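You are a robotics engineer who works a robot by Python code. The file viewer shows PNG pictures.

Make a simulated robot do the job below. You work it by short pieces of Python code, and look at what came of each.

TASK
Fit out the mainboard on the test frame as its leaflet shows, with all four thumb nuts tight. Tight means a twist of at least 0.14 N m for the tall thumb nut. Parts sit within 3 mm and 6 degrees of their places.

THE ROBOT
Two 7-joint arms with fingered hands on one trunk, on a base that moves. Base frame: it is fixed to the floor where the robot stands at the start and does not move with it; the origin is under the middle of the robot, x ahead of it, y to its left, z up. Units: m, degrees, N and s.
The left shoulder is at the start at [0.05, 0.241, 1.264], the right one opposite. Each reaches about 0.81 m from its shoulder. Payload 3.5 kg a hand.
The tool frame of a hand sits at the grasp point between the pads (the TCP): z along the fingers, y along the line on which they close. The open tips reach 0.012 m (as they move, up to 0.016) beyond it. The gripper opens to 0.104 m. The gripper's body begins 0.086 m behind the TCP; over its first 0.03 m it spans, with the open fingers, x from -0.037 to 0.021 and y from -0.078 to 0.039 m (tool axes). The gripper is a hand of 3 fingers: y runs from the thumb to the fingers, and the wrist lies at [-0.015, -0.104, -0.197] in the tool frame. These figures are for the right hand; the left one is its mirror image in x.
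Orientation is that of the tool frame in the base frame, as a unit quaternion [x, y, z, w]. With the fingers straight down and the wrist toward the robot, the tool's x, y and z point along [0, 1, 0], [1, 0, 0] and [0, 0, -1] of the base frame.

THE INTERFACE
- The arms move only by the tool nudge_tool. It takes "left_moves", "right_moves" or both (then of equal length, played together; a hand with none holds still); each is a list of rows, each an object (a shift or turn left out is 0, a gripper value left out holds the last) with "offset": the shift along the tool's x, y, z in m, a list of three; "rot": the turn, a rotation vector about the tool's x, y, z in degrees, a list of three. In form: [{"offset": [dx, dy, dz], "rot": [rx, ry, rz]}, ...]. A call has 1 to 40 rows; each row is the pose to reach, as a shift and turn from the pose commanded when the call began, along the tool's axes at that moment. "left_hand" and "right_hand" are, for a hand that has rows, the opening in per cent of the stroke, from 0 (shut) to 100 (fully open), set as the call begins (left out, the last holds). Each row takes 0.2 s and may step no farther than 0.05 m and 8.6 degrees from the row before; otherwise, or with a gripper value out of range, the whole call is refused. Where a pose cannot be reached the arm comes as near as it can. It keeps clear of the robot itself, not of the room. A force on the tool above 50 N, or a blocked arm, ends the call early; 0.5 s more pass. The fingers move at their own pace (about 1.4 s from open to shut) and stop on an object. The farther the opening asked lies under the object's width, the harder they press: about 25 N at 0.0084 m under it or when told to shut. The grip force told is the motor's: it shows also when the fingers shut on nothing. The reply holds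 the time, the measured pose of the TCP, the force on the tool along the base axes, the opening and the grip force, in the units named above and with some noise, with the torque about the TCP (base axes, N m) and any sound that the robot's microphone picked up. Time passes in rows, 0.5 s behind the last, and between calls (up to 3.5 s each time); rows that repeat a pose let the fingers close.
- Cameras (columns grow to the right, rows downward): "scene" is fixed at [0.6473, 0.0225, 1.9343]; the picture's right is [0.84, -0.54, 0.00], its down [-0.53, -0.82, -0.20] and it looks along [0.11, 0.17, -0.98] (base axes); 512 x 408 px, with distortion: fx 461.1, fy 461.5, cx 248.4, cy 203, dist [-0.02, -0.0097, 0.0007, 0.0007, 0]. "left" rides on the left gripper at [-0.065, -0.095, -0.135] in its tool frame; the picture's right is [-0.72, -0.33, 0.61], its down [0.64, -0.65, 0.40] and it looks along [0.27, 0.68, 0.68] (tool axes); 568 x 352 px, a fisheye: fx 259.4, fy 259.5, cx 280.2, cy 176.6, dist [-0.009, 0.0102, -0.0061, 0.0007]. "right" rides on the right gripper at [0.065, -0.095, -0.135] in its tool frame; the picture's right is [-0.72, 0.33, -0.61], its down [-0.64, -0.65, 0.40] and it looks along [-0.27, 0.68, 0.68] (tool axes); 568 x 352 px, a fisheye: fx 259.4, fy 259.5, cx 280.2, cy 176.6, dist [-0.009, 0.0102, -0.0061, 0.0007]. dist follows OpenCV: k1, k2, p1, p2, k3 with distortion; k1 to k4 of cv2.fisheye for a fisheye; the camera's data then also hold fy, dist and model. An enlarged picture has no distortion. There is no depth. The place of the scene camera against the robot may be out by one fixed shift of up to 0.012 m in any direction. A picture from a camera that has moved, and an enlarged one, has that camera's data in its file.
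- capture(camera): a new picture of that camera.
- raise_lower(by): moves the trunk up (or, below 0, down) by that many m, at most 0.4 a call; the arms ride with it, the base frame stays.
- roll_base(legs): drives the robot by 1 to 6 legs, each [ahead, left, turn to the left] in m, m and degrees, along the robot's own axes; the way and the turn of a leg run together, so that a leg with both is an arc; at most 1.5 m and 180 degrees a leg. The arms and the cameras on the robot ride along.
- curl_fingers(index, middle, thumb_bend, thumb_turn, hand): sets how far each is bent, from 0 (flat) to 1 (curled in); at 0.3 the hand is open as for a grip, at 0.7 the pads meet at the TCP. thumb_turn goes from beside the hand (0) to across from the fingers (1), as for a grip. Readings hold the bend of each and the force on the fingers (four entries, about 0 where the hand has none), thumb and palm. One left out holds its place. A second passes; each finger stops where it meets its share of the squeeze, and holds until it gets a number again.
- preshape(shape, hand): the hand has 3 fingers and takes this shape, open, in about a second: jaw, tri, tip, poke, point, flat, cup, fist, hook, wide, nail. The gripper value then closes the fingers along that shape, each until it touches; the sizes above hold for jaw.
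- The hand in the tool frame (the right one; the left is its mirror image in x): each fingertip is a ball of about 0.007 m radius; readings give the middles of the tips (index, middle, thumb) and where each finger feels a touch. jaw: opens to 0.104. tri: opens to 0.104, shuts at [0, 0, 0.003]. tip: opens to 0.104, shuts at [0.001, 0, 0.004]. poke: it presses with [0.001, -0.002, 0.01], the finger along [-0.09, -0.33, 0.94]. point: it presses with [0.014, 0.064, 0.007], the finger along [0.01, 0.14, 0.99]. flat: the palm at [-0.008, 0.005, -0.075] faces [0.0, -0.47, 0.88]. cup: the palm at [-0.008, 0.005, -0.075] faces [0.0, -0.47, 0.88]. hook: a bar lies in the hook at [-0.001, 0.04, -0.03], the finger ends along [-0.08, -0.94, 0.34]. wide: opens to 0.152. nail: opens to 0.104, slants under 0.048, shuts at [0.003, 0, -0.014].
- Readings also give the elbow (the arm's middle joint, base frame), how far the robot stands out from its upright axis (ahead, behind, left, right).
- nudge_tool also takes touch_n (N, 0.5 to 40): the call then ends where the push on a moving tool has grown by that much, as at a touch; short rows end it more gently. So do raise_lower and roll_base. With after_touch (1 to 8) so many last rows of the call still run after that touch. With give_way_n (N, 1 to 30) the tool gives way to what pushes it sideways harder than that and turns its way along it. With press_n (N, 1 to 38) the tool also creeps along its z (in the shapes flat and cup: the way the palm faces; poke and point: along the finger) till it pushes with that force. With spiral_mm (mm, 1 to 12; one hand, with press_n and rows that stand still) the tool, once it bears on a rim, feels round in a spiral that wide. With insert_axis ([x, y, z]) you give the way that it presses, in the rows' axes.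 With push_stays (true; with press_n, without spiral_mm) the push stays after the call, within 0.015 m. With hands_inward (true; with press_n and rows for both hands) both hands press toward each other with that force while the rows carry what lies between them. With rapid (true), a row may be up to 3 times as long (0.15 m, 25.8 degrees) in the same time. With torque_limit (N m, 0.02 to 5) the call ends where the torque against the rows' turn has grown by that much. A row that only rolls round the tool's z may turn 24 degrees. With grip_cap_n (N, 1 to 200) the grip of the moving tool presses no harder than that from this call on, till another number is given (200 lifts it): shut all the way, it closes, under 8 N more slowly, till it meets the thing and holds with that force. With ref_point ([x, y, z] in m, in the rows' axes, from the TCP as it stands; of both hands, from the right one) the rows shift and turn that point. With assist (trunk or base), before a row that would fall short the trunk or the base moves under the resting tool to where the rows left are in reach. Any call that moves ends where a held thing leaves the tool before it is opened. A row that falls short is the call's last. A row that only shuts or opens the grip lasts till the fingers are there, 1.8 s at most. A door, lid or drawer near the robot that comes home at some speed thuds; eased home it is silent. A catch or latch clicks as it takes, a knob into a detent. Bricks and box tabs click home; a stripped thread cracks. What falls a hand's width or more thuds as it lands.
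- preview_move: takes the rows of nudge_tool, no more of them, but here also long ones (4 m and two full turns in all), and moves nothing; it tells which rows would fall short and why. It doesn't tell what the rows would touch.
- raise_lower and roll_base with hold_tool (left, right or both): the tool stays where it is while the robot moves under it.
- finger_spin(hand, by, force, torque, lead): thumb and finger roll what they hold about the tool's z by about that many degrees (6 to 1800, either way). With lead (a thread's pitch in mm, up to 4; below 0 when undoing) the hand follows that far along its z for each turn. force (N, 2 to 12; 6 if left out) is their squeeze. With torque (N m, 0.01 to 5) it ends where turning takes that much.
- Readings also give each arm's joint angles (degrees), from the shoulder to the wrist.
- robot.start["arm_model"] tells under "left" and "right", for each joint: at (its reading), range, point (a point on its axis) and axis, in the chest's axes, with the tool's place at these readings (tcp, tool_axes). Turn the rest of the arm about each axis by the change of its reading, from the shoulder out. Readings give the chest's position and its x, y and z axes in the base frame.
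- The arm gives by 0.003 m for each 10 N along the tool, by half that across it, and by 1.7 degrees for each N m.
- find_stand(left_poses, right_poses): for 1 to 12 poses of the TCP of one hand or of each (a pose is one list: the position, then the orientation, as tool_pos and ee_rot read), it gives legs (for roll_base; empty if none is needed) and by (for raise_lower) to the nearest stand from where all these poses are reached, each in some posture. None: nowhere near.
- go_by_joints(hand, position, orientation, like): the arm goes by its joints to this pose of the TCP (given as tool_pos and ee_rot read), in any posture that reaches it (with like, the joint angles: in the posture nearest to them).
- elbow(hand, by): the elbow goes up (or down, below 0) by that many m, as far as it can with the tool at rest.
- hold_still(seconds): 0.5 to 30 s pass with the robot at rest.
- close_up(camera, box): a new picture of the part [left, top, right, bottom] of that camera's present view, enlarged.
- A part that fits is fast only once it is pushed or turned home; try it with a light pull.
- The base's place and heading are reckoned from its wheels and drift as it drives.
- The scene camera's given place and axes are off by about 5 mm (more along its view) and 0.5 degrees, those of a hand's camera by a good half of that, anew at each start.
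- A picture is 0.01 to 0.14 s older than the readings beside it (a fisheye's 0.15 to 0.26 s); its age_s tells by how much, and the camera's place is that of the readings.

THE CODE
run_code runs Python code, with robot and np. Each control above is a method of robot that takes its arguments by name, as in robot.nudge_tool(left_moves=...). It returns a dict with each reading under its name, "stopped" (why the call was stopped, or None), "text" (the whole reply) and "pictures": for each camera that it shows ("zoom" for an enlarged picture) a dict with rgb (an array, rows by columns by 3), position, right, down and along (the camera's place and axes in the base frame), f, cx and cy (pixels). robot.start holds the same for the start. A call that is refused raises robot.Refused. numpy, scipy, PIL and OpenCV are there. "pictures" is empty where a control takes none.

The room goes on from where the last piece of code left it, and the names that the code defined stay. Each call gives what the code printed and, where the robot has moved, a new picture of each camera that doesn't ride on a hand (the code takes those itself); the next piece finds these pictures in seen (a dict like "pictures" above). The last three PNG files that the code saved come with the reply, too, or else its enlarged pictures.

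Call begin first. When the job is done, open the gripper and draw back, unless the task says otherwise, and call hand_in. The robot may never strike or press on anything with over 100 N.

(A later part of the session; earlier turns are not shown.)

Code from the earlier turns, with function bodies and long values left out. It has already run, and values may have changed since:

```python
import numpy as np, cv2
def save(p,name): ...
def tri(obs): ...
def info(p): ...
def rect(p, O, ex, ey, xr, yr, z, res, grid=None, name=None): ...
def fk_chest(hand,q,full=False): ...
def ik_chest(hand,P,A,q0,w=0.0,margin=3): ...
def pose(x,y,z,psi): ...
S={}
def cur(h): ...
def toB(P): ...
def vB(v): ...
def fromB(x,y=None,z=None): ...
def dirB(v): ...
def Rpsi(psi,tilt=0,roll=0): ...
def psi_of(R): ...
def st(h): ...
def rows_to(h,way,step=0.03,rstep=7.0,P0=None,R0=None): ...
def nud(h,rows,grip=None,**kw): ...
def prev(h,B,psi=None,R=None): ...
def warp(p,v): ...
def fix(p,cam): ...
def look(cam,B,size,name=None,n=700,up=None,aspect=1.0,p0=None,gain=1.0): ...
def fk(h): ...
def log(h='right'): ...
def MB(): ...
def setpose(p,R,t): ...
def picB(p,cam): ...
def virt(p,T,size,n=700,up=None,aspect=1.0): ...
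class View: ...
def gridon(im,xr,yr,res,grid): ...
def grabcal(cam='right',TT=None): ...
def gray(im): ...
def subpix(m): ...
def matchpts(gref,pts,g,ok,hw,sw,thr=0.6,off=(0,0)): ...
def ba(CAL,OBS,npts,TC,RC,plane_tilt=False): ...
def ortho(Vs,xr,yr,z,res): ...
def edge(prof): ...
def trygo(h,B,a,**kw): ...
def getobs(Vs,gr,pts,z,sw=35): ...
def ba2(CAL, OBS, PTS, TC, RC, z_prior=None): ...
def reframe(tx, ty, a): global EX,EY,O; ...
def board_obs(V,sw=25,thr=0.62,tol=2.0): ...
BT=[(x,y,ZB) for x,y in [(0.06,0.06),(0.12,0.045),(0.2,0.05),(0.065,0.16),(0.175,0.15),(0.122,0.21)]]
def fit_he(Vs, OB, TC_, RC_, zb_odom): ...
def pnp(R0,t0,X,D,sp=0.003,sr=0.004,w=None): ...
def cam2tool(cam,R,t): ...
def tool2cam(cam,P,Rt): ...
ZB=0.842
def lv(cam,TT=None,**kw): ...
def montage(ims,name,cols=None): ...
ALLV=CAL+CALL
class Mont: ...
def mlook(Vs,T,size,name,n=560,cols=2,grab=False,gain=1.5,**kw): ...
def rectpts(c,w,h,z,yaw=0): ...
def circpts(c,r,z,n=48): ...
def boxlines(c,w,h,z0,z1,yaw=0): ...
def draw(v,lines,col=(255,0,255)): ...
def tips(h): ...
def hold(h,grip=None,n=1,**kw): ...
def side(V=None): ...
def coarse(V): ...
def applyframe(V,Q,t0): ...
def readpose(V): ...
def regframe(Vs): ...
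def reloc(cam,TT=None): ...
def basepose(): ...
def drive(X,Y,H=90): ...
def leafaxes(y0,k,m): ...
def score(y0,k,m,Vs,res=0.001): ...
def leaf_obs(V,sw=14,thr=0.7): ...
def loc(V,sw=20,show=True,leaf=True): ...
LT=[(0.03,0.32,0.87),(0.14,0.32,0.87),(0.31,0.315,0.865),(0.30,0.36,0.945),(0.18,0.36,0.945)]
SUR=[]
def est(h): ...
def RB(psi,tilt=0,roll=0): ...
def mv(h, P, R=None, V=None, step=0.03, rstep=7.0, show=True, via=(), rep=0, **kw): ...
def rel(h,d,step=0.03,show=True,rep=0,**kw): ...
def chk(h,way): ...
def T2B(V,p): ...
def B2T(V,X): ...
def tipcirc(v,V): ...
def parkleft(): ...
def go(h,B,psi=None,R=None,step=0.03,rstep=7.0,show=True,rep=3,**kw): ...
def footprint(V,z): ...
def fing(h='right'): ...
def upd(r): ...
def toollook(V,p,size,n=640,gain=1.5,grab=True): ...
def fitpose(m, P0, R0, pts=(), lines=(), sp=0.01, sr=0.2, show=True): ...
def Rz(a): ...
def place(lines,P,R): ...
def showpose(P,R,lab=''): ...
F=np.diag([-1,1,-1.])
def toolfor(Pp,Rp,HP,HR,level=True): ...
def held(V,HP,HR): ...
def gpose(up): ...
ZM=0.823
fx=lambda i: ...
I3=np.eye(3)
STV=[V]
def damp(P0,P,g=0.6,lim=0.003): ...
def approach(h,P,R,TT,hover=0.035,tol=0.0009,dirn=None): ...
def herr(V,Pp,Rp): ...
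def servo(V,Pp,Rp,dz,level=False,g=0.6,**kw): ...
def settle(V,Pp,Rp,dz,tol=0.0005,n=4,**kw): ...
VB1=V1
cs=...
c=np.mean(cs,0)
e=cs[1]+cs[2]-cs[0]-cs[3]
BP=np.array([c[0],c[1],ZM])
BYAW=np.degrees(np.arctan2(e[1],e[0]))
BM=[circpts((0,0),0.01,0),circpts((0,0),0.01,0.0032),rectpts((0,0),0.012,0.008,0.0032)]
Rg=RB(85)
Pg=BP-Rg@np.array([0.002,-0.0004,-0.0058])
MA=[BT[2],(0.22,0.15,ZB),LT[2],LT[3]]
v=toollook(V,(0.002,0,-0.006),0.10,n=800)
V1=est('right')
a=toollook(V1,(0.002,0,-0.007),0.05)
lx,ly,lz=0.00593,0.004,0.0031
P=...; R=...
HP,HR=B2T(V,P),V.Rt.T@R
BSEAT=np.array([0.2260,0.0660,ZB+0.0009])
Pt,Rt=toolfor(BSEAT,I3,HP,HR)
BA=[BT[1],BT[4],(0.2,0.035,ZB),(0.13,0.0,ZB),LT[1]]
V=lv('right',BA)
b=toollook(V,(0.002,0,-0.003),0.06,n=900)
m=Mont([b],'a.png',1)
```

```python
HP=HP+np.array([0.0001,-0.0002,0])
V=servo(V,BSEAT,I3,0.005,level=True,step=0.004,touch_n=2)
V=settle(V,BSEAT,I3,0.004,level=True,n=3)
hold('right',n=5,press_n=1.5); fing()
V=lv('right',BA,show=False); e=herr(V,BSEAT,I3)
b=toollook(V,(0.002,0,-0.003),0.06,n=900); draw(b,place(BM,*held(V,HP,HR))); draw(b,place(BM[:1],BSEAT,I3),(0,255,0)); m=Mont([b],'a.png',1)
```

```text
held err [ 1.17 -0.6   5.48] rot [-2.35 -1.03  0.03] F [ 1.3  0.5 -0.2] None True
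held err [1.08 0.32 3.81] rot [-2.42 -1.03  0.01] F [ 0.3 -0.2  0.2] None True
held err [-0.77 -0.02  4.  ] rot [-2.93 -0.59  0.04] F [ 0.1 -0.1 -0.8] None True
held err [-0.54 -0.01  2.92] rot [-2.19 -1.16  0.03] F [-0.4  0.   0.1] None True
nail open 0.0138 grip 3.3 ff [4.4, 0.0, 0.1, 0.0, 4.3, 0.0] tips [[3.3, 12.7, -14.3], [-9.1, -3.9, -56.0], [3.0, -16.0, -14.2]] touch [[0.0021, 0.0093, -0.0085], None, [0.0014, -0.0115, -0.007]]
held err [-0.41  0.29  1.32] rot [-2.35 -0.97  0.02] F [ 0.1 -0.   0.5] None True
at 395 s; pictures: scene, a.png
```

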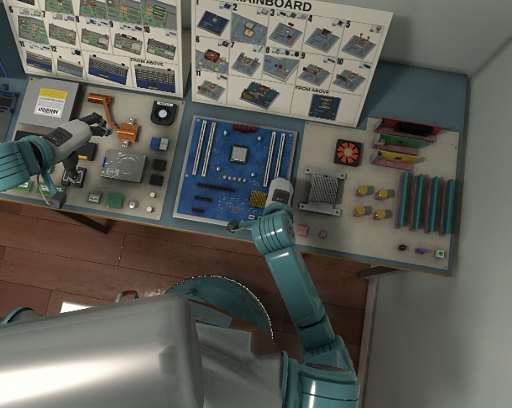

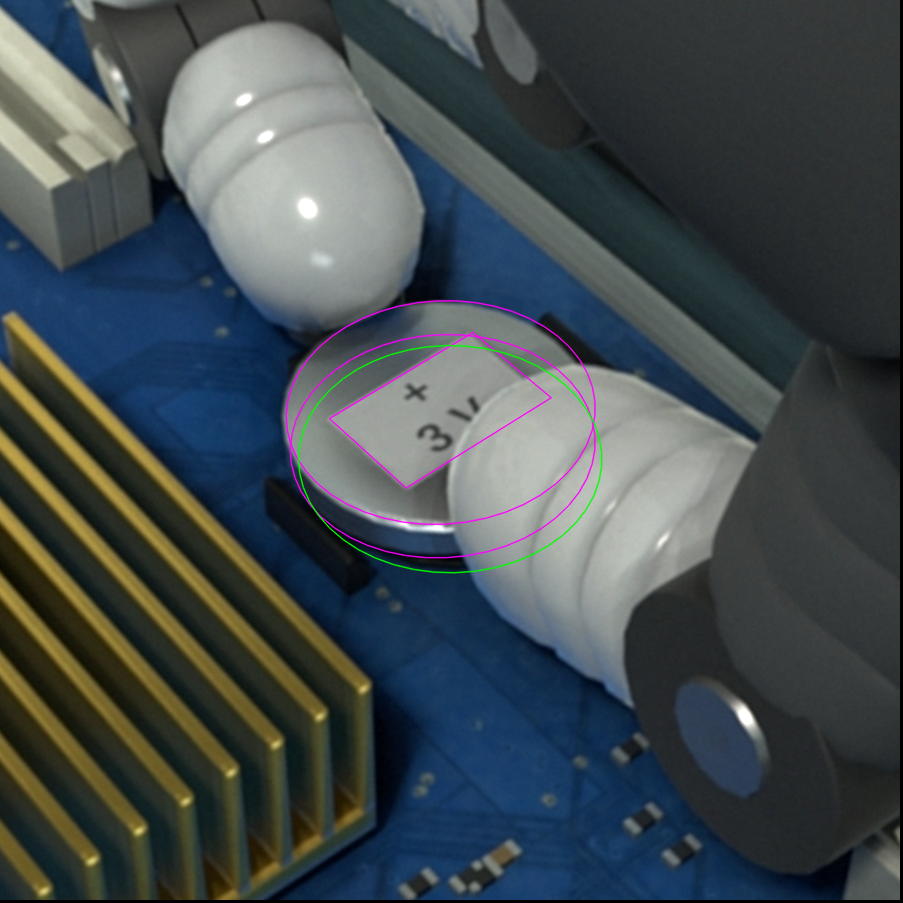

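```python
hold('right',24,n=3); fing()
rel('right',(0,0,0.045),step=0.008,rep=1)
upd(robot.preshape(shape='tip',hand='right')); hold('right',60,grip_cap_n=200)
go('right',(0.245,0.10,0.91),90)
V=lv('right',BA); b=V.look(BSEAT,0.045,n=700,gain=1.5); draw(b,place(BM,BSEAT,I3),(0,255,0)); save(b,'a.png')
```

```text
nail open 0.0272 grip 0.1 ff [0.1, 0.0, 0.0, 0.1, 1.0, 0.0] tips [[3.0, 18.6, -13.3], [-9.1, -3.9, -56.0], [1.5, -23.0, -15.4]] touch [None, None, [0.0008, -0.0427, -0.0111]]
right B [229.2  68.4 884.4] psi 83.0 z [ 0.002  0.001 -1.   ] F [-0.7 -0.7  0.3] T [ 0.01  0.01 -0.03] open 0.0251 grip 0.0 q [8, 13, -28, 124, -10, -90, 36] elb [ 375. -249.  968.] stop None
right B [244.1  99.4 909.4] psi 89.7 z [ 0.002  0.001 -1.   ] F [-0.1  0.1  0.1] T [ 0.02 -0.01  0.01] open 0.0621 grip 0.0 q [14, 15, -24, 122, 1, -91, 28] elb [ 390. -217.  977.] stop None
loc right [317, 86] rms 0.25 sd [0.12 0.04 0.06] tcp [244.85  99.07 909.76] vs read [ 0.4  0.2 -0.1] rot [ 0.09 -0.01  0.18]
at 402 s; pictures: scene, a.png
```

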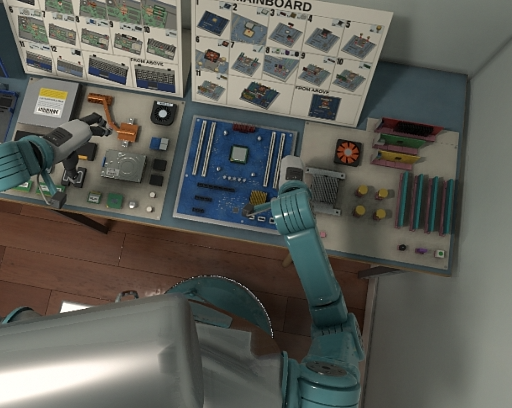

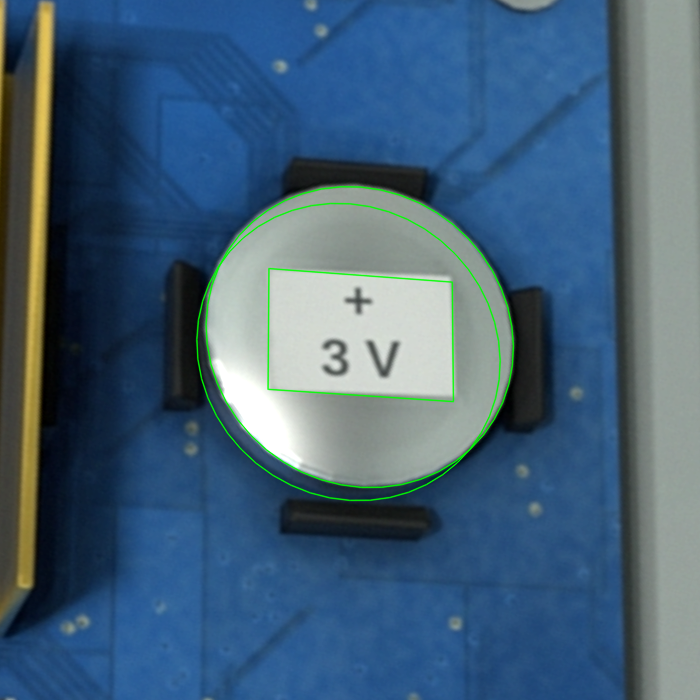

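```python
upd(robot.preshape(shape='poke',hand='right')); fing()
t=np.array(S['right_fingertips'][0]); Rg=RB(90)
def poke(X,Y,ztop,force,TT,Rg=RB(90),hover=0.02):
    t=np.array(S['right_fingertips'][0]); P=np.array([X,Y,ztop+0.0075])-Rg@t
    mv('right',P+[0,0,hover],Rg,step=0.02,rep=2,show=False)
    V=lv('right',TT,show=False)
    mv('right',damp(V.P,P+[0,0,0.004],0.8),Rg,V,step=0.005,rep=2,touch_n=3,show=False)
    V=lv('right',TT,show=False); print('tip err',((V.P-P)*1000).round(1))
    mv('right',damp(V.P,P)*[1,1,0]+[0,0,P[2]-0.002-force*0.0004],Rg,V,step=0.0007,rep=2,touch_n=force); fing()
    V=lv('right',TT,show=False); print('tip err',((V.P-P)*1000).round(1)); return V
V=poke(0.226,0.066,ZB+0.0041,7,BA)
toollook(V,(0,0,0.0),0.09)
save(toollook(V,(0,0,0.0),0.09,grab=False),'a.png')
rel('right',(0,0,0.05),step=0.012,rep=1)
```

```text
poke open 0.0001 grip 0.0 ff [0.0, 0.1, 0.0, 0.0, 0.1, 0.0] tips [[2.7, 5.2, 3.9], [-8.7, -4.2, -44.8], [10.5, 2.4, -39.2]] touch None
tip err [-0.1 -0.2  3.2]
  >> heard: snap
right B [228.8  61.8 856.5] psi 89.5 z [-0.008  0.003 -1.   ] F [-0.2 -0.7  5.5] T [ 0.01  0.01 -0.01] open 0.0001 grip 0.0 q [4, 16, -27, 122, -6, -82, 32] elb [ 392. -268.  968.] stop None
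poke open 0.0001 grip 0.0 ff [6.1, 0.0, 0.1, 0.0, 0.0, 0.0] tips [[2.2, -0.1, 3.2], [-8.6, -4.1, -47.2], [6.4, -3.7, -41.1]] touch [[0.0051, 0.0038, 0.0118], None, None]
tip err [ 0.3  0.3 -1.3]
right B [229.7  60.3 903. ] psi 89.7 z [-0.003 -0.003 -1.   ] F [ 1.1 -0.1  0.3] T [-0.03  0.    0.  ] open 0.0001 grip 0.0 q [8, 15, -27, 128, -3, -92, 31] elb [ 387. -247.  972.] stop None
at 411 s; pictures: scene, a.png
```

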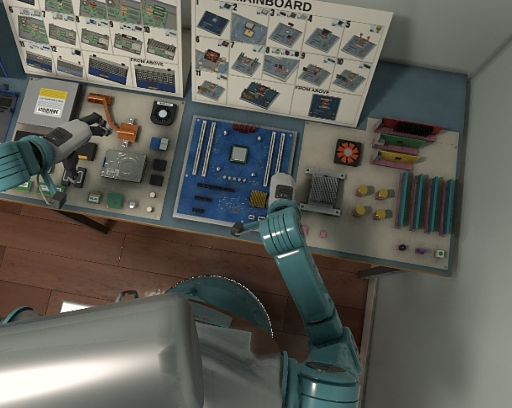

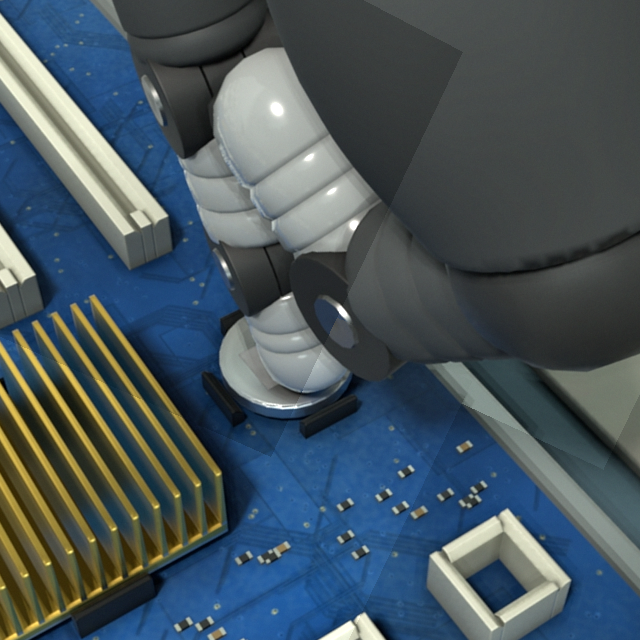

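```python
rel('right',(0,0,0.03),show=False)
upd(robot.preshape(shape='jaw',hand='right')); hold('right',100,grip_cap_n=200)
CT=[(0.305,0.075,0.835),(0.37,0.075,0.835),(0.305,0.15,0.835),(0.37,0.15,0.835),(0.382,0.222,0.835)]
MA=[BT[1],BT[4],(0.2,0.03,ZB),LT[2],LT[1]]
go('right',(0.31,0.04,0.94),50); V1=lv('right',MA+CT); STV.append(V1)
go('right',(0.44,0.16,0.95),110); V2=lv('right',MA+CT); STV.append(V2)
m=mlook([V1,V2],(0.337,0.114,0.838),0.14,'a.png',n=900,gain=1.5)
m2=mlook([V1,V2,ALLV[9],ALLV[10]],(0.382,0.222,0.832),0.095,'b.png',n=600,gain=2.2)
```

```text
right B [311.1  39.7 941.8] psi 50.1 z [-0.002 -0.002 -1.   ] F [-0.3  0.   0.2] T [ 0.01  0.01 -0.01] open 0.0974 grip 0.1 q [8, 9, -20, 135, -25, -114, 48] elb [ 359. -243.  964.] stop None
loc right [249, 260] rms 0.18 sd [0.07 0.06 0.11] tcp [310.47  38.54 941.89] vs read [-0.4 -0.5 -0.7] rot [0.02 0.11 0.07]
right B [438.5 160.2 949.4] psi 110.3 z [ 0.007  0.004 -1.   ] F [ 0.   0.8 -0.7] T [-0.01  0.01 -0.02] open 0.0974 grip 0.0 q [21, 36, 2, 102, 47, -81, -12] elb [ 500. -191. 1040.] stop None
loc right [180, 167] rms 0.12 sd [0.12 0.15 0.12] tcp [438.62 161.23 948.15] vs read [ 0.4  0.8 -0.3] rot [ 0.02 -0.15 -0.  ]
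at 429 s; pictures: scene, a.png, b.png
```

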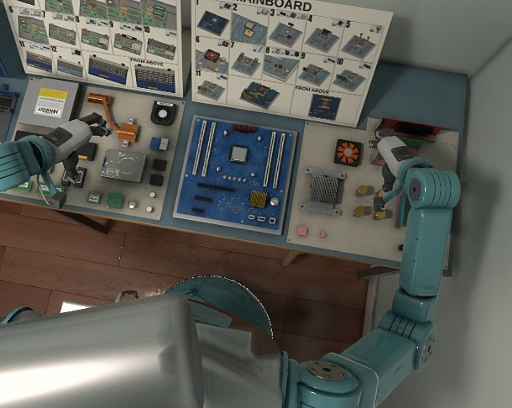

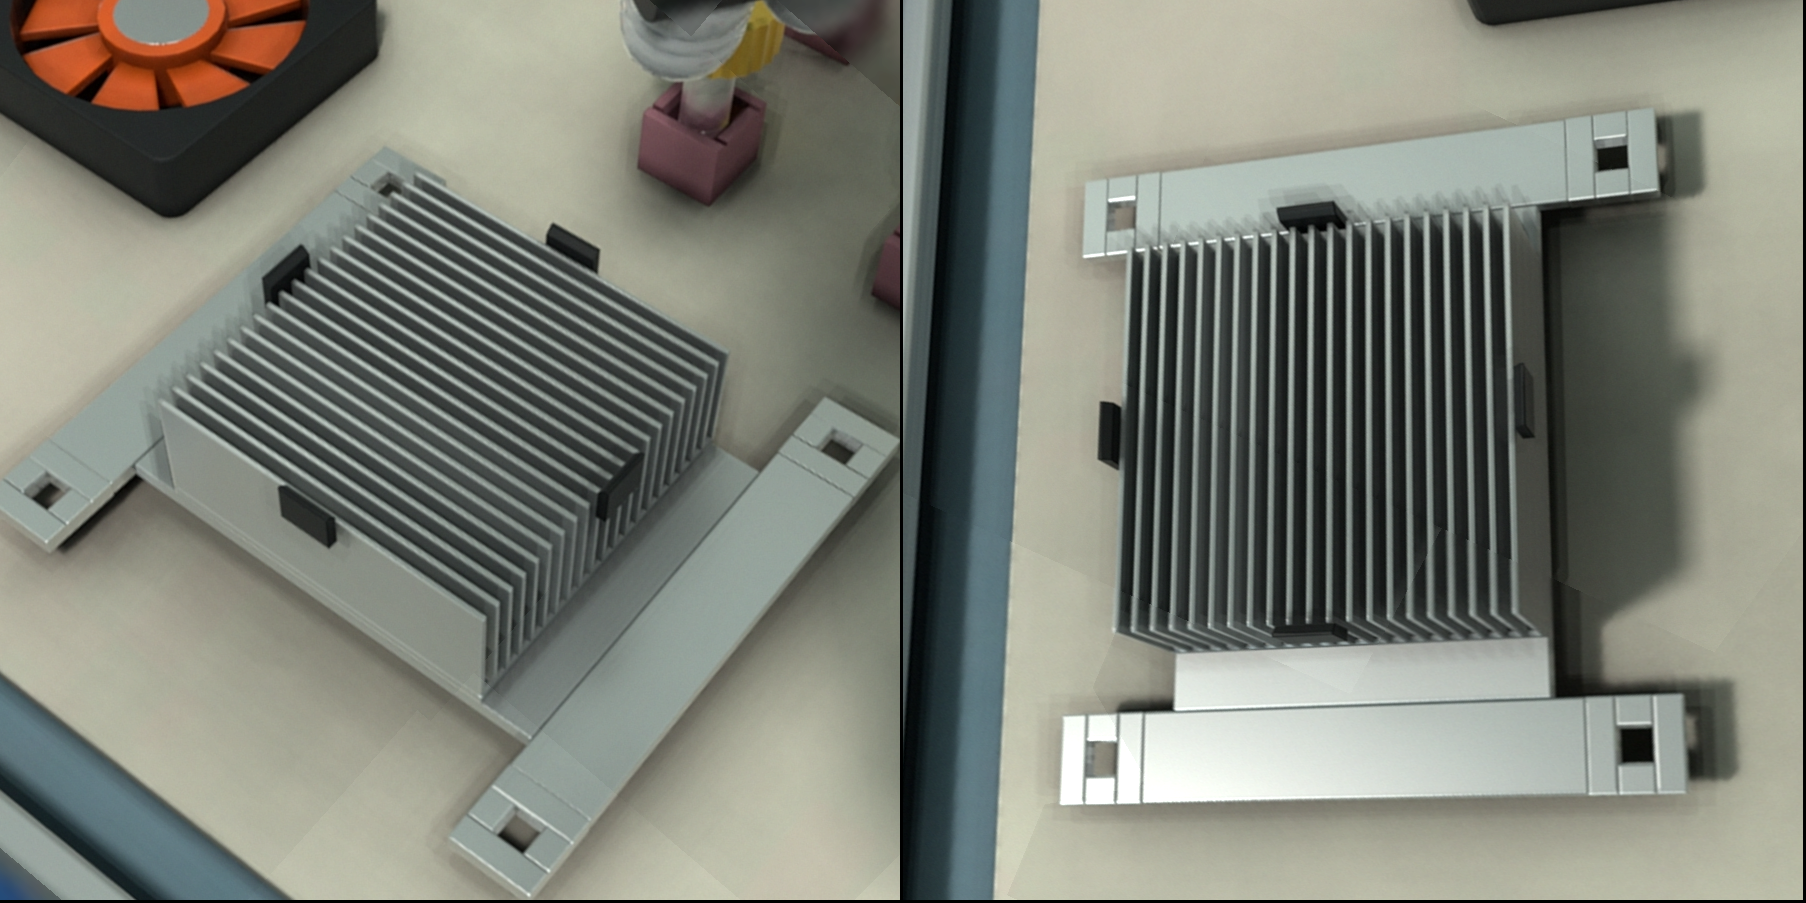

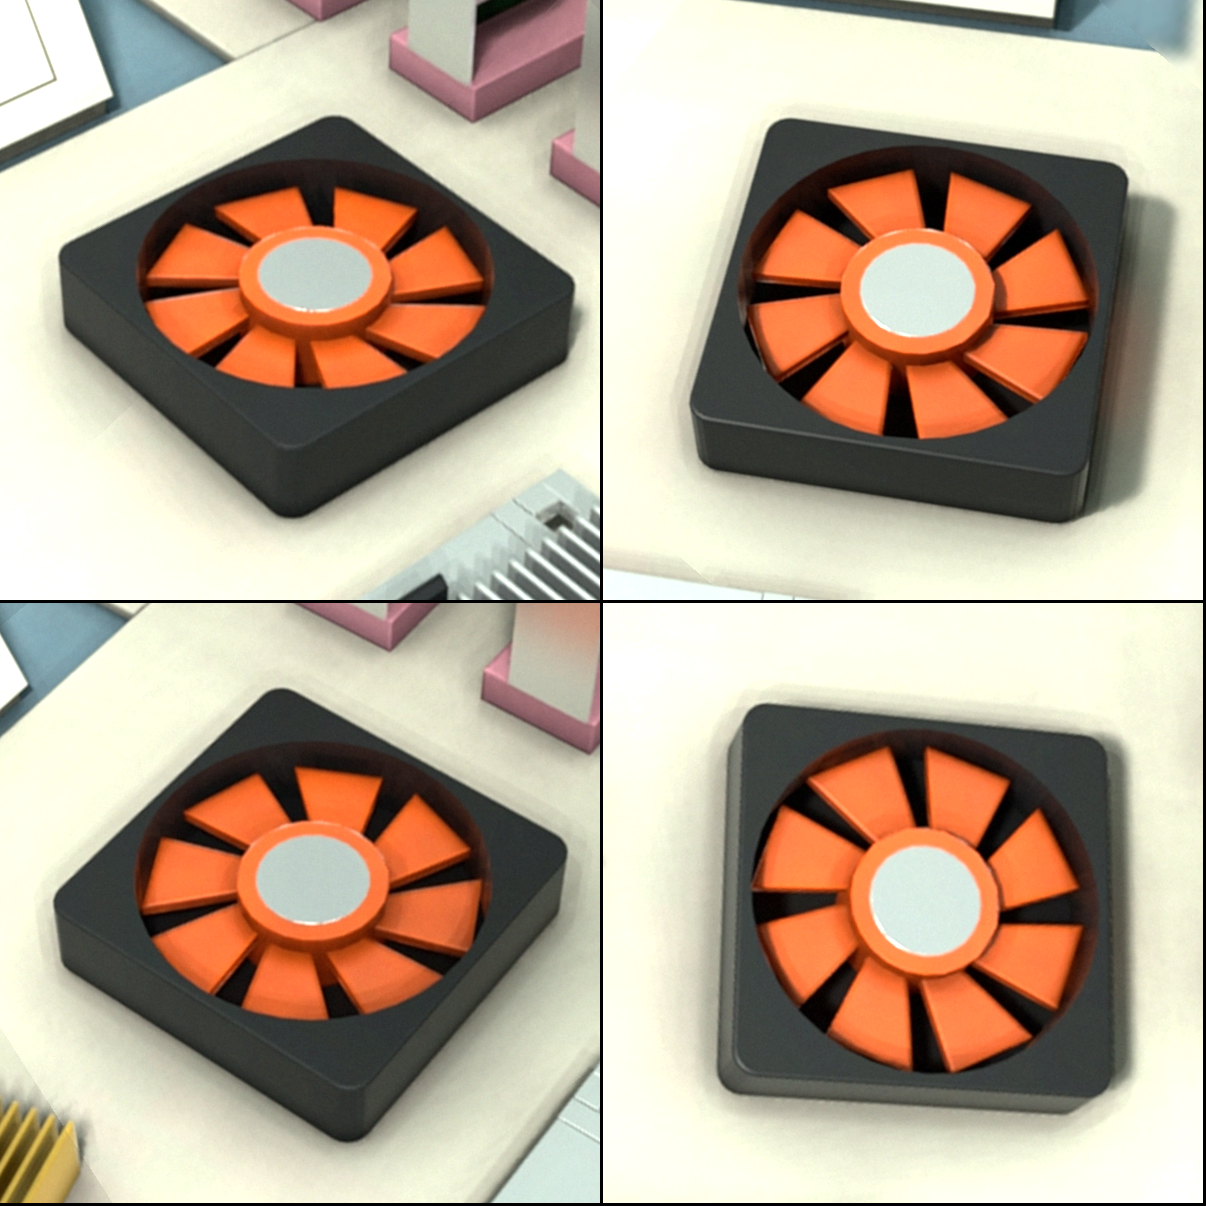

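```python
H=[m.tri((521,830),(1101,760),lab='hole FL'),m.tri((840,446),(1636,743),lab='hole FR'),m.tri((388,186),(1610,153),lab='hole BR'),m.tri((45,488),(1122,216),lab='hole BL')]
print(np.mean(H,0))
m.tri((530,893),(1061,804),lab='bar FL outer'); m.tri((448,839),(1063,716),lab='bar FL inner'); m.tri((826,397),(1683,695),lab='bar FR inner'); m.tri((49,548),(1084,257),lab='bar BL inner'); m.tri((385,147),(1653,109),lab='bar BR outer')
m.tri((484,617),(1116,630),lab='fin FL top'); m.tri((727,352),(1514,614),lab='fin FR top'); m.tri((163,402),(1129,250),lab='fin BL top'); m.tri((417,173),(1508,208),lab='fin BR top')
m.tri((280,487),(1101,402),lab='clip L back top'); m.tri((328,519),(1099,461),lab='clip L front top'); m.tri((600,496),(1273,630),lab='clip F left top');m.tri((302,246),(1334,202),lab='clip B right top')
m.tri((484,697),(1177,653),lab='base top FL')
m2.tri((315,274),(918,290),(312,880),(925,900),lab='fan hub')
m2.tri((289,443),(697,409),(348,1085),(741,1071),lab='fan top FL'); m2.tri((334,116),(1122,169),(564,845),(1101,743),lab='fan top BR?')
m2.tri((61,251),(774,124),(56,902),(749,710),lab='fan top BL'); m2.tri((573,285),(1082,469),lab='fan top FR')
ms=Mont([ALLV[k].look((x,y,ZB+0.016),0.025,n=250,grab=False,gain=1.3) for x,y in ((0.08,0.121),(0.164,0.121),(0.164,0.2135),(0.08,0.2135)) for k in (1,4,17,20)],'a.png',4)
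```

```text
hole FL [294.31  67.57 834.02] h -8.0 [0.1 0.1]
hole FR [378.44  68.01 833.84] h -8.2 [0.1 0.1]
hole BR [378.2  160.53 833.51] h -8.5 [0.1 0.1]
hole BL [294.26 160.16 834.  ] h -8.0 [0.3 0.3]
[0.3363 0.1141 0.8338]
bar FL outer [287.7   60.94 834.1 ] h -7.9 [0. 0.]
bar FL inner [287.16  74.73 833.6 ] h -8.4 [0.1 0.1]
bar FR inner [385.44  74.79 833.95] h -8.1 [0. 0.]
bar BL inner [287.15 153.13 832.87] h -9.1 [0.4 0.4]
bar BR outer [385.27 167.07 833.62] h -8.4 [0.1 0.1]
fin FL top [306.83  84.2  857.11] h 15.1 [0.1 0.1]
fin FR top [365.73  83.95 857.1 ] h 15.1 [0.1 0.1]
fin BL top [306.7  143.36 857.05] h 15.1 [0.1 0.1]
fin BR top [366.18 143.54 856.66] h 14.7 [0.3 0.3]
clip L back top [304.41 118.25 860.09] h 18.1 [0. 0.]
clip L front top [304.43 109.28 860.15] h 18.2 [0.2 0.2]
clip F left top [331.66  82.93 858.79] h 16.8 [0. 0.]
clip B right top [340.78 146.01 859.7 ] h 17.7 [0.1 0.1]
base top FL [307.16  83.92 834.99] h -7.0 [0. 0.]
fan hub [384.56 221.37 836.03] h -6.0 [0.2 0.  0.3 0.1]
fan top FL [355.6  192.95 838.01] h -4.0 [0.3 0.3 0.7 0.9]
fan top BR? [403.77 220.29 859.99] h 18.0 [12.5 12.6 33.8 19.2]
fan top BL [355.85 249.58 838.18] h -3.8 [0.2 0.3 0.  0.3]
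fan top FR [413.5  193.03 836.64] h -5.4 [0. 0.]
at 429 s; pictures: a.png
```

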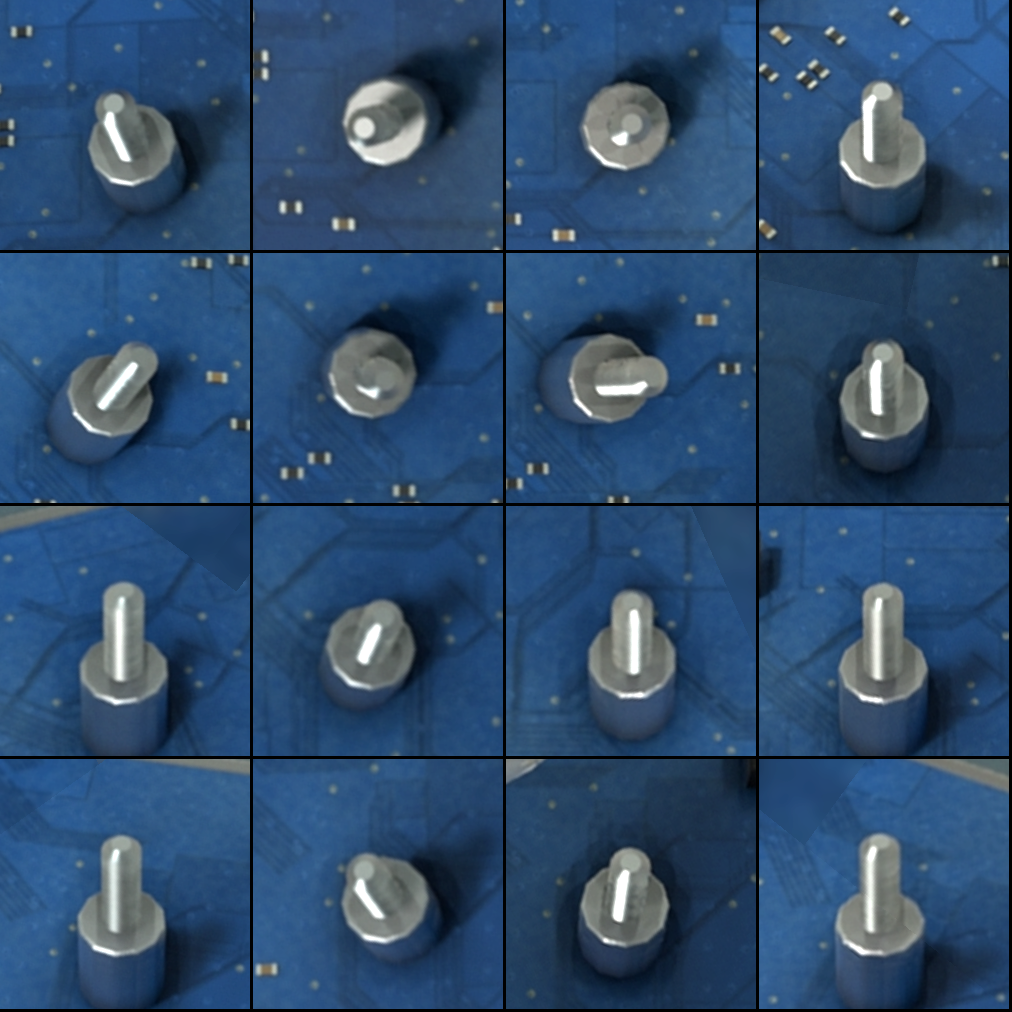

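```python
STUD=[ms.tri((113,103),(365,127),(632,124),(882,91)),ms.tri((137,357),(381,375),(650,375),(883,352)),ms.tri((124,592),(384,613),(633,601),(883,592)),ms.tri((121,844),(364,868),(630,861),(880,843))]
print(np.mean(STUD,0))
KP=np.array([0.3363,0.1140,ZM]); KR=Rz(0.1); kb=0.0108
KM=boxlines((0,0),0.0595,0.0595,0.012,0.034)+[rectpts((0,y),0.098,0.014,kb) for y in (-0.046,0.046)]+[rectpts((x,y),0.0058,0.0058,kb) for x in (-0.042,0.042) for y in (-0.046,0.046)]
hold('right',70,grip_cap_n=20)
go('right',(0.336,0.114,0.93),90)
Pg=KP+np.array([-0.0015,0.0005,0]); Pg[2]=0.8495
MA=[(0.22,0.14,ZB),BT[4],(0.22,0.2,ZB),LT[1],LT[2]]
V=approach('right',Pg,RB(90),MA); fing()
hold('right',0,n=4,grip_cap_n=20); st('right'); fing()
Vg=lv('right',MA); HP,HR=B2T(Vg,KP),Vg.Rt.T@KR; showpose(HP,F@HR)
rel('right',(0,0,0.05),step=0.01,rep=4); fing(); print(S.get('right_mean force'))
V=est('right'); b=toollook(V,(0.012,0,0.012),0.13,n=1200); draw(b,place(KM,*held(V,HP,HR)))
m=Mont([b],'a.png',1)
```

```text
[ 79.84 120.99 864.52] h 22.5 [0.  0.1 0.1 0.1]
 [163.9  121.34 863.57] h 21.6 [0.1 0.2 0.2 0.2]
 [164.04 213.53 864.02] h 22.0 [0.2 0.2 0.3 0.1]
 [ 79.64 213.63 863.82] h 21.8 [0.  0.  0.1 0.1]
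[0.1219 0.1674 0.864 ]
right B [336.3 114.7 932.3] psi 89.7 z [-0.001  0.004 -1.   ] F [0.3 0.4 0.4] T [-0.   -0.01 -0.03] open 0.0727 grip 0.2 q [13, 23, -8, 123, 15, -90, 20] elb [ 438. -219.  990.] stop None
err [-0.1  0.3 -0.8] True None
right B [333.9 114.3 850.2] psi 90.0 z [-0.005 -0.004 -1.   ] F [0.4 0.1 0.2] T [ 0.01 -0.02  0.  ] open 0.0727 grip 0.1 q [7, 22, -11, 112, 12, -74, 19] elb [ 429. -252.  985.] stop None
jaw open 0.0727 grip 0.1 ff [0.0, 0.0, 0.0, 0.0, 0.0, 0.1] tips [[6.0, 43.2, 4.0], [-11.4, 43.8, 4.4], [-0.4, -43.3, 3.2]] touch None
right B [334.  114.3 849.9] psi 90.0 z [-0.005 -0.004 -1.   ] F [ 0.7 -0.2 -1. ] T [-0.01 -0.01 -0.03] open 0.0528 grip 19.6 q [7, 22, -11, 112, 12, -74, 19] elb [ 431. -249.  984.] stop None
jaw open 0.0528 grip 19.6 ff [13.0, 7.2, 0.0, 0.0, 20.7, 0.1] tips [[6.2, 33.7, 4.2], [-11.1, 35.1, 4.0], [0.4, -34.5, 3.0]] touch [[0.0069, 0.0302, 0.0041], [-0.0104, 0.03, 0.0042], [0.0001, -0.0303, -0.0001]]
loc right [147, 75] rms 0.17 sd [0.07 0.05 0.11] tcp [334.64 114.46 849.3 ] vs read [0.6 0.6 0. ] rot [-0.12  0.02 -0.09]
 [-1.76 -0.34 26.3 ] rxyz [ 0.28 -0.22  0.02]
right B [334.5 115.7 900. ] psi 90.0 z [-0.005 -0.004 -1.   ] F [-0.  -0.3 -2.6] T [-0.01 -0.02  0.02] open 0.0528 grip 20.1 q [11, 23, -9, 119, 14, -84, 19] elb [ 435. -232.  988.] stop None
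jaw open 0.0528 grip 20.1 ff [13.2, 7.0, 0.0, 0.0, 20.3, 0.0] tips [[6.2, 33.7, 4.2], [-11.1, 35.1, 4.0], [0.4, -34.5, 3.0]] touch [[0.0053, 0.0297, 0.0041], [-0.0108, 0.0295, 0.0039], [0.0009, -0.0309, 0.0004]]
[0.08, 0.04, -2.2]
at 442 s; pictures: scene, a.png
```

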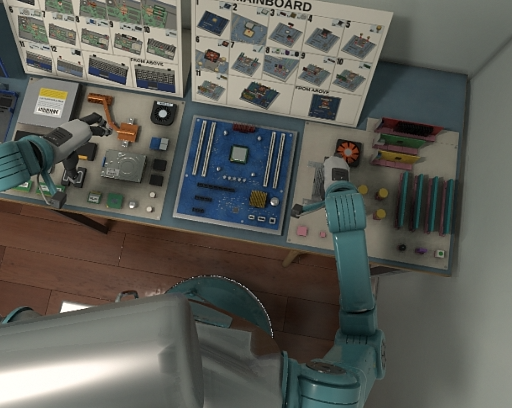

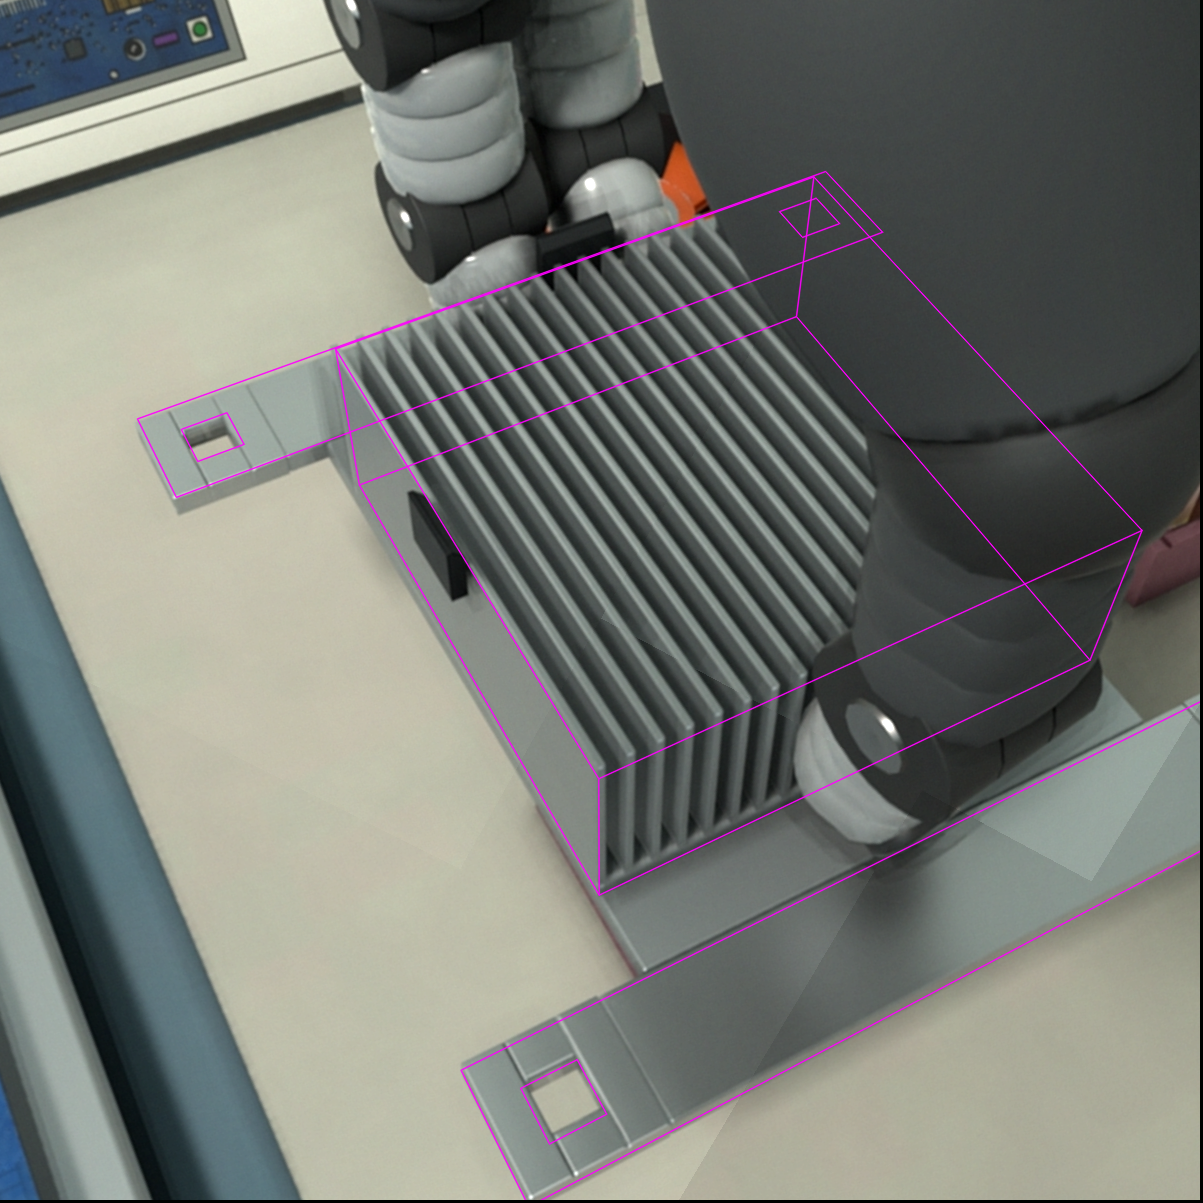

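```python
P,R=fitpose(m,*held(V,HP,HR),sp=(0.001,0.003,0.0005),sr=(0.03,0.02,0.2),
 pts=[((-0.042,-0.046,kb),(566,1098)),((-0.042,0.046,kb),(211,439)),((-0.049,0.039,kb),(177,499)),((-0.049,-0.039,kb),(461,1066)),((-0.0295,-0.0298,0.034),(603,769)),((-0.0295,0.0298,0.034),(336,346))],
 lines=[((-0.0295,0.0298,0.034),(0.0295,0.0298,0.034),(699,216)),((-0.049,-0.039,kb),(0.049,-0.039,kb),(1140,725))])
HP,HR=B2T(V,P),V.Rt.T@R; showpose(HP,F@HR,'in hand')
KSEAT=np.array([0.1219,0.1674,ZB+0.0022])
go('right',(0.30,0.13,0.925),90,step=0.02,rep=0,show=False)
go('right',(0.12,0.167,0.915),90,step=0.02)
BA=[(0.06,0.05,ZB),(0.06,0.14,ZB),(0.04,0.21,ZB),(0.11,0.06,ZB),(0.03,0.32,0.87)]
V=lv('right',BA)
V=servo(V,KSEAT,I3,0.017,step=0.008,touch_n=2)
V=settle(V,KSEAT,I3,0.014)
b=toollook(V,(0.012,0,0.012),0.13,n=1100); draw(b,place(KM,*held(V,HP,HR))); save(b,'a.png')
```

```text
res px [-0.3 -1.6  0.6  0.  -1.5 -0.   1.5  0.  -0.9  0.5  0.1  0.4  0.2 -1.3] sd mm [0.11 0.23 0.29] deg [0.19 0.2  0.09]
in hand [-1.76 -0.42 26.07] rxyz [-0.54 -0.02  0.26]
right B [121.1 169.2 911. ] psi 89.9 z [ 0.001  0.003 -1.   ] F [-0.2  0.1 -2.2] T [-0.01  0.    0.01] open 0.0528 grip 20.2 q [38, 7, -46, 97, 2, -89, 47] elb [ 337. -109. 1026.] stop None
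loc right [232, 51] rms 0.24 sd [0.14 0.07 0.05] tcp [121.85 170.03 912.05] vs read [0.9 0.9 1. ] rot [ 0.05 -0.05 -0.01]
held err [ 1.04 -1.66 16.84] rot [-0.32 -0.13  0.38] F [ 0.  -0.6 -2.5] None True
held err [-0.56  0.43 14.93] rot [ 0.11  0.05 -0.1 ] F [ 0.3  0.5 -1.3] None True
held err [ 0.68 -0.69 15.02] rot [ 0.19 -0.01 -0.1 ] F [-0.7  1.1 -2.1] None True
held err [ 0.77  0.07 14.06] rot [-0.35 -0.14 -0.12] F [-0.7 -0.7 -1.8] None True
held err [-0.81 -0.5  14.54] rot [ 0.1   0.59 -0.08] F [ 0.1 -0.2 -2.7] None True
at 450 s; pictures: scene, a.png
```

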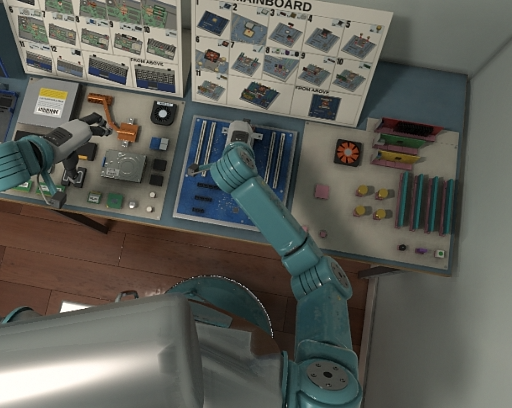

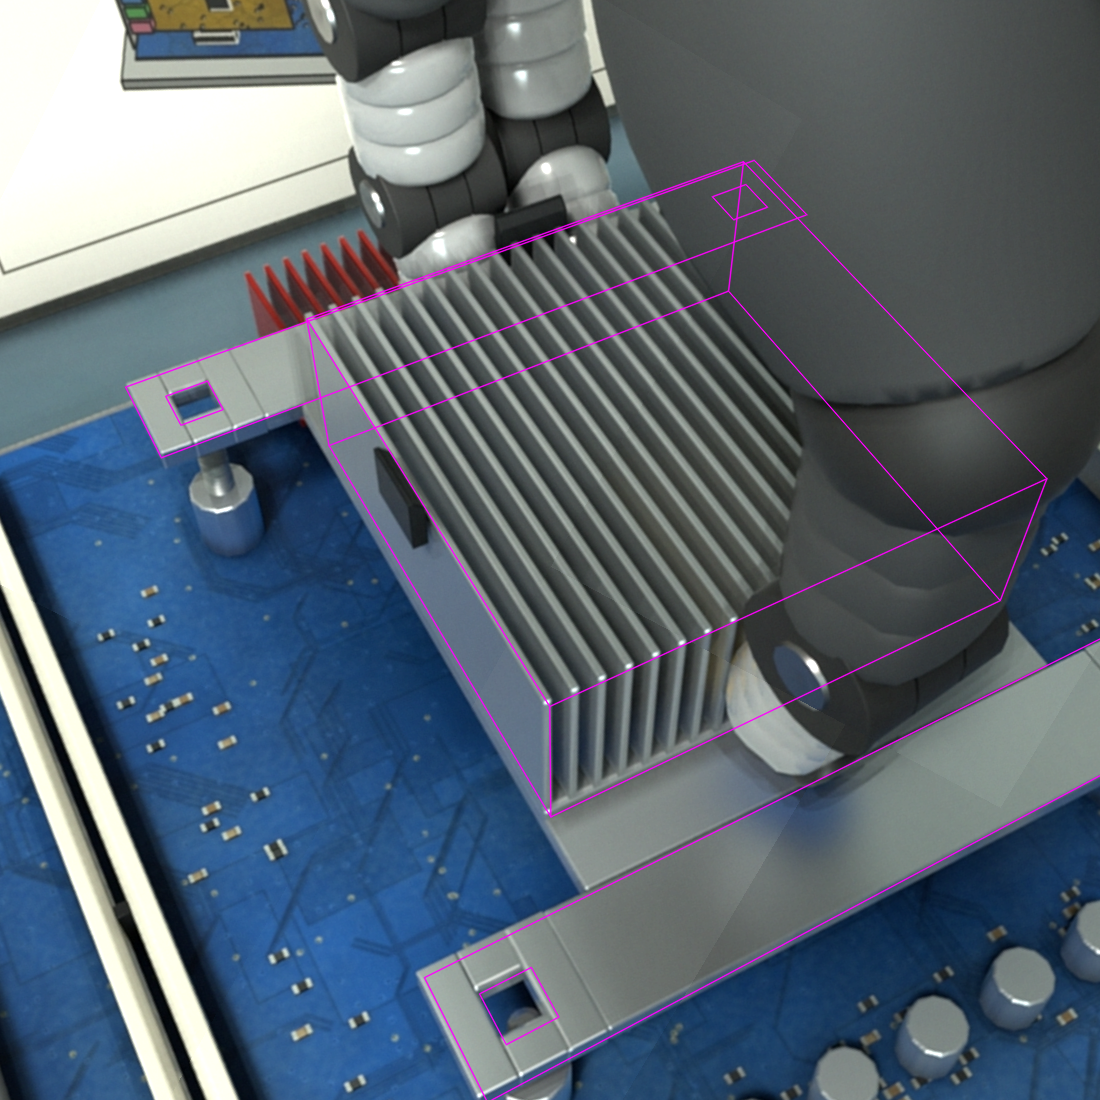

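```python
HP=HP+np.array([0.0003,0,0])
V=servo(V,KSEAT,I3,0.0105,g=0.5,step=0.0015,touch_n=3)
V=servo(V,KSEAT,I3,0.005,g=0.4,step=0.002,touch_n=3)
if not S['stopped']:
    hold('right',n=10,press_n=5); st('right')
    V=lv('right',BA,show=False); herr(V,KSEAT,I3)
b=toollook(V,(0.012,0,0.012),0.13,n=1100); draw(b,place(KM,KSEAT,I3),(0,255,0)); save(b,'a.png')
```

```text
held err [0.18 0.22 9.96] rot [ 0.14  0.04 -0.06] F [-0.4 -0.1 -1.9] None True
held err [ 0.17 -0.61  4.76] rot [-0.26 -0.57 -0.05] F [ 0.1 -0.1 -2.3] None True
right B [120.3 167.3 870.4] psi 89.6 z [ 0.006  0.013 -1.   ] F [ 0.2 -2.1  3.9] T [ 0.13  0.02 -0.02] open 0.0524 grip 19.9 q [34, 7, -47, 92, -2, -82, 49] elb [ 336. -124. 1011.] stop None
held err [-0.42  0.34 -0.24] rot [ 0.18 -0.45 -0.02] F [ 0.2 -2.1  3.9] None True
at 455 s; pictures: scene, a.png
```

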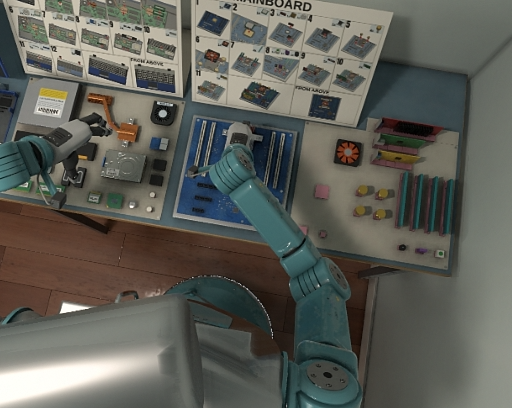

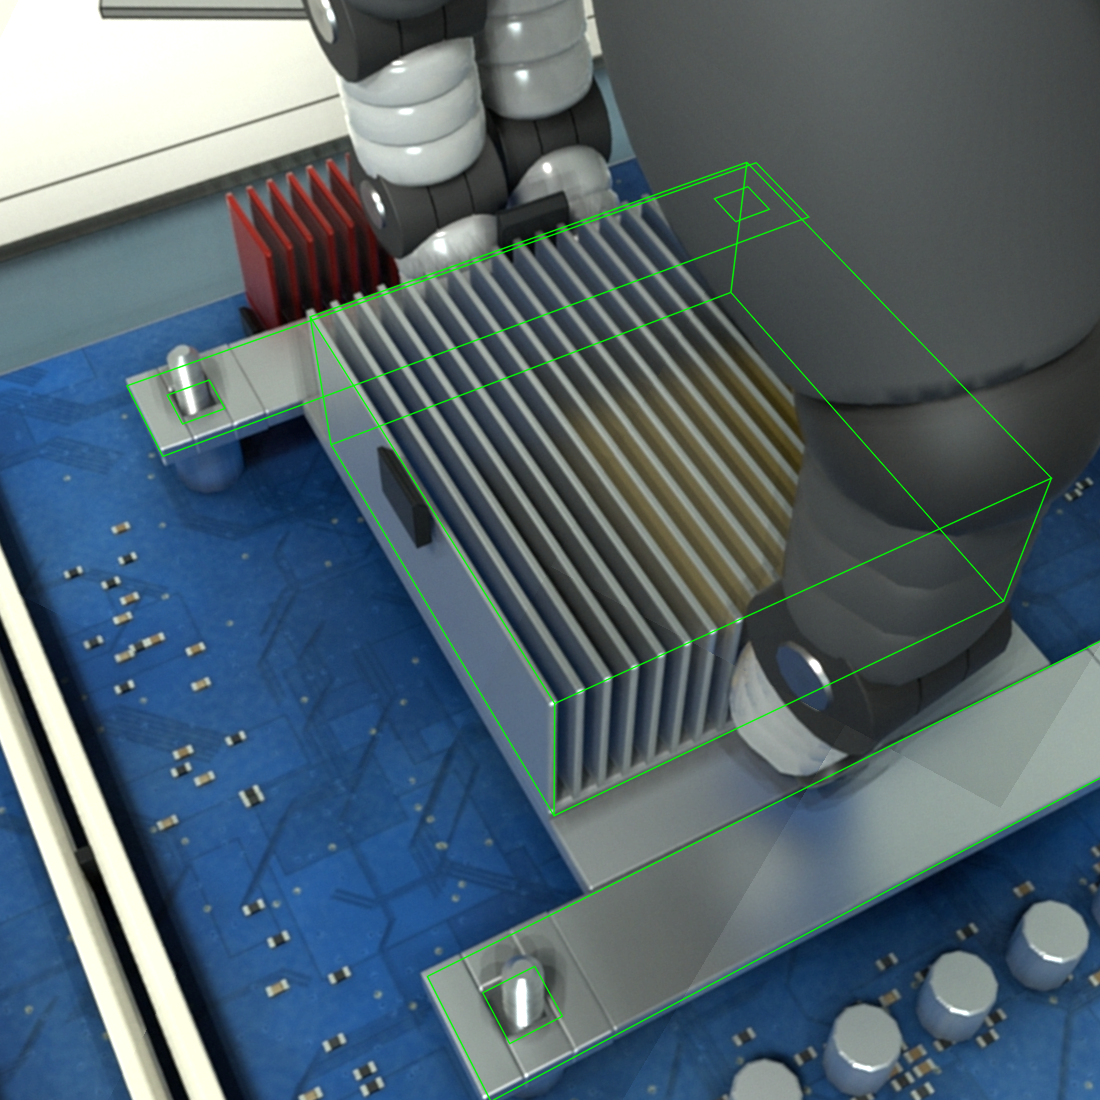

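```python
hold('right',n=6,press_n=12); st('right')
V=lv('right',BA,show=False); herr(V,KSEAT,I3)
nud('right',[{'offset':[0,0,-0.002]}]*2); st('right')
hold('right',66,n=2); fing(); rel('right',(0,0,0.06),step=0.012,rep=1)
go('right',(0.22,0.14,0.95),95)
BA2=[BT[0],BT[1],BT[3],(0.18,0.17,ZB),(0.03,0.32,0.87),LT[1]]
V=lv('right',BA2); STV.append(V); b=V.look(KSEAT+[0,0,0.012],0.15,n=1100,gain=1.3); draw(b,place(KM[6:],KSEAT,I3),(0,255,0)); save(b,'a.png')
mn=Mont([VV.look((x,y,0.85),0.06,n=400,grab=False,gain=1.4,up=np.array([0,0,1.])) for x,y in ((0.474,0.076),(0.424,0.076),(0.424,0.126)) for VV in (VB1,SUR[0],ALLV[9],V2)],'b.png',4)
```

```text
right B [120.1 167.5 869.9] psi 89.5 z [ 0.008  0.014 -1.   ] F [ 1.9 -0.9  9.3] T [ 0.13  0.02 -0.05] open 0.0524 grip 20.2 q [34, 7, -47, 92, -2, -82, 49] elb [ 334. -124. 1010.] stop None
held err [-0.73  0.61 -0.81] rot [ 0.33 -0.34 -0.11] F [ 1.9 -0.9  9.3] None True
right B [120.3 167.4 870.2] psi 89.5 z [ 0.007  0.011 -1.   ] F [ 0.1 -0.7  4.7] T [ 0.1   0.01 -0.05] open 0.0524 grip 19.7 q [34, 7, -47, 92, -2, -82, 48] elb [ 338. -122. 1011.] stop None
jaw open 0.0693 grip 0.1 ff [0.1, 0.0, 0.1, 0.0, 0.1, 0.0] tips [[6.7, 41.4, 3.7], [-10.9, 41.1, 3.9], [0.8, -43.2, 1.8]] touch None
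right B [120.5 167.7 924.3] psi 90.0 z [ 0.005  0.008 -1.   ] F [-0.4 -0.1 -0.1] T [-0.02  0.01  0.  ] open 0.0691 grip 0.1 q [38, 6, -45, 98, 1, -91, 45] elb [ 332. -105. 1023.] stop None
right B [220.8 140.8 951.4] psi 94.8 z [-0.001 -0.003 -1.   ] F [ 0.4 -0.4  0.5] T [ 0.01 -0.01  0.03] open 0.0691 grip 0.1 q [34, 26, -38, 116, 17, -92, 41] elb [ 434. -131. 1031.] stop None
loc right [346, 167] rms 0.20 sd [0.09 0.06 0.05] tcp [221.21 141.01 951.57] vs read [ 0.8  0.3 -0.3] rot [-0.1  -0.07 -0.02]
at 462 s; pictures: scene, a.png, b.png
```

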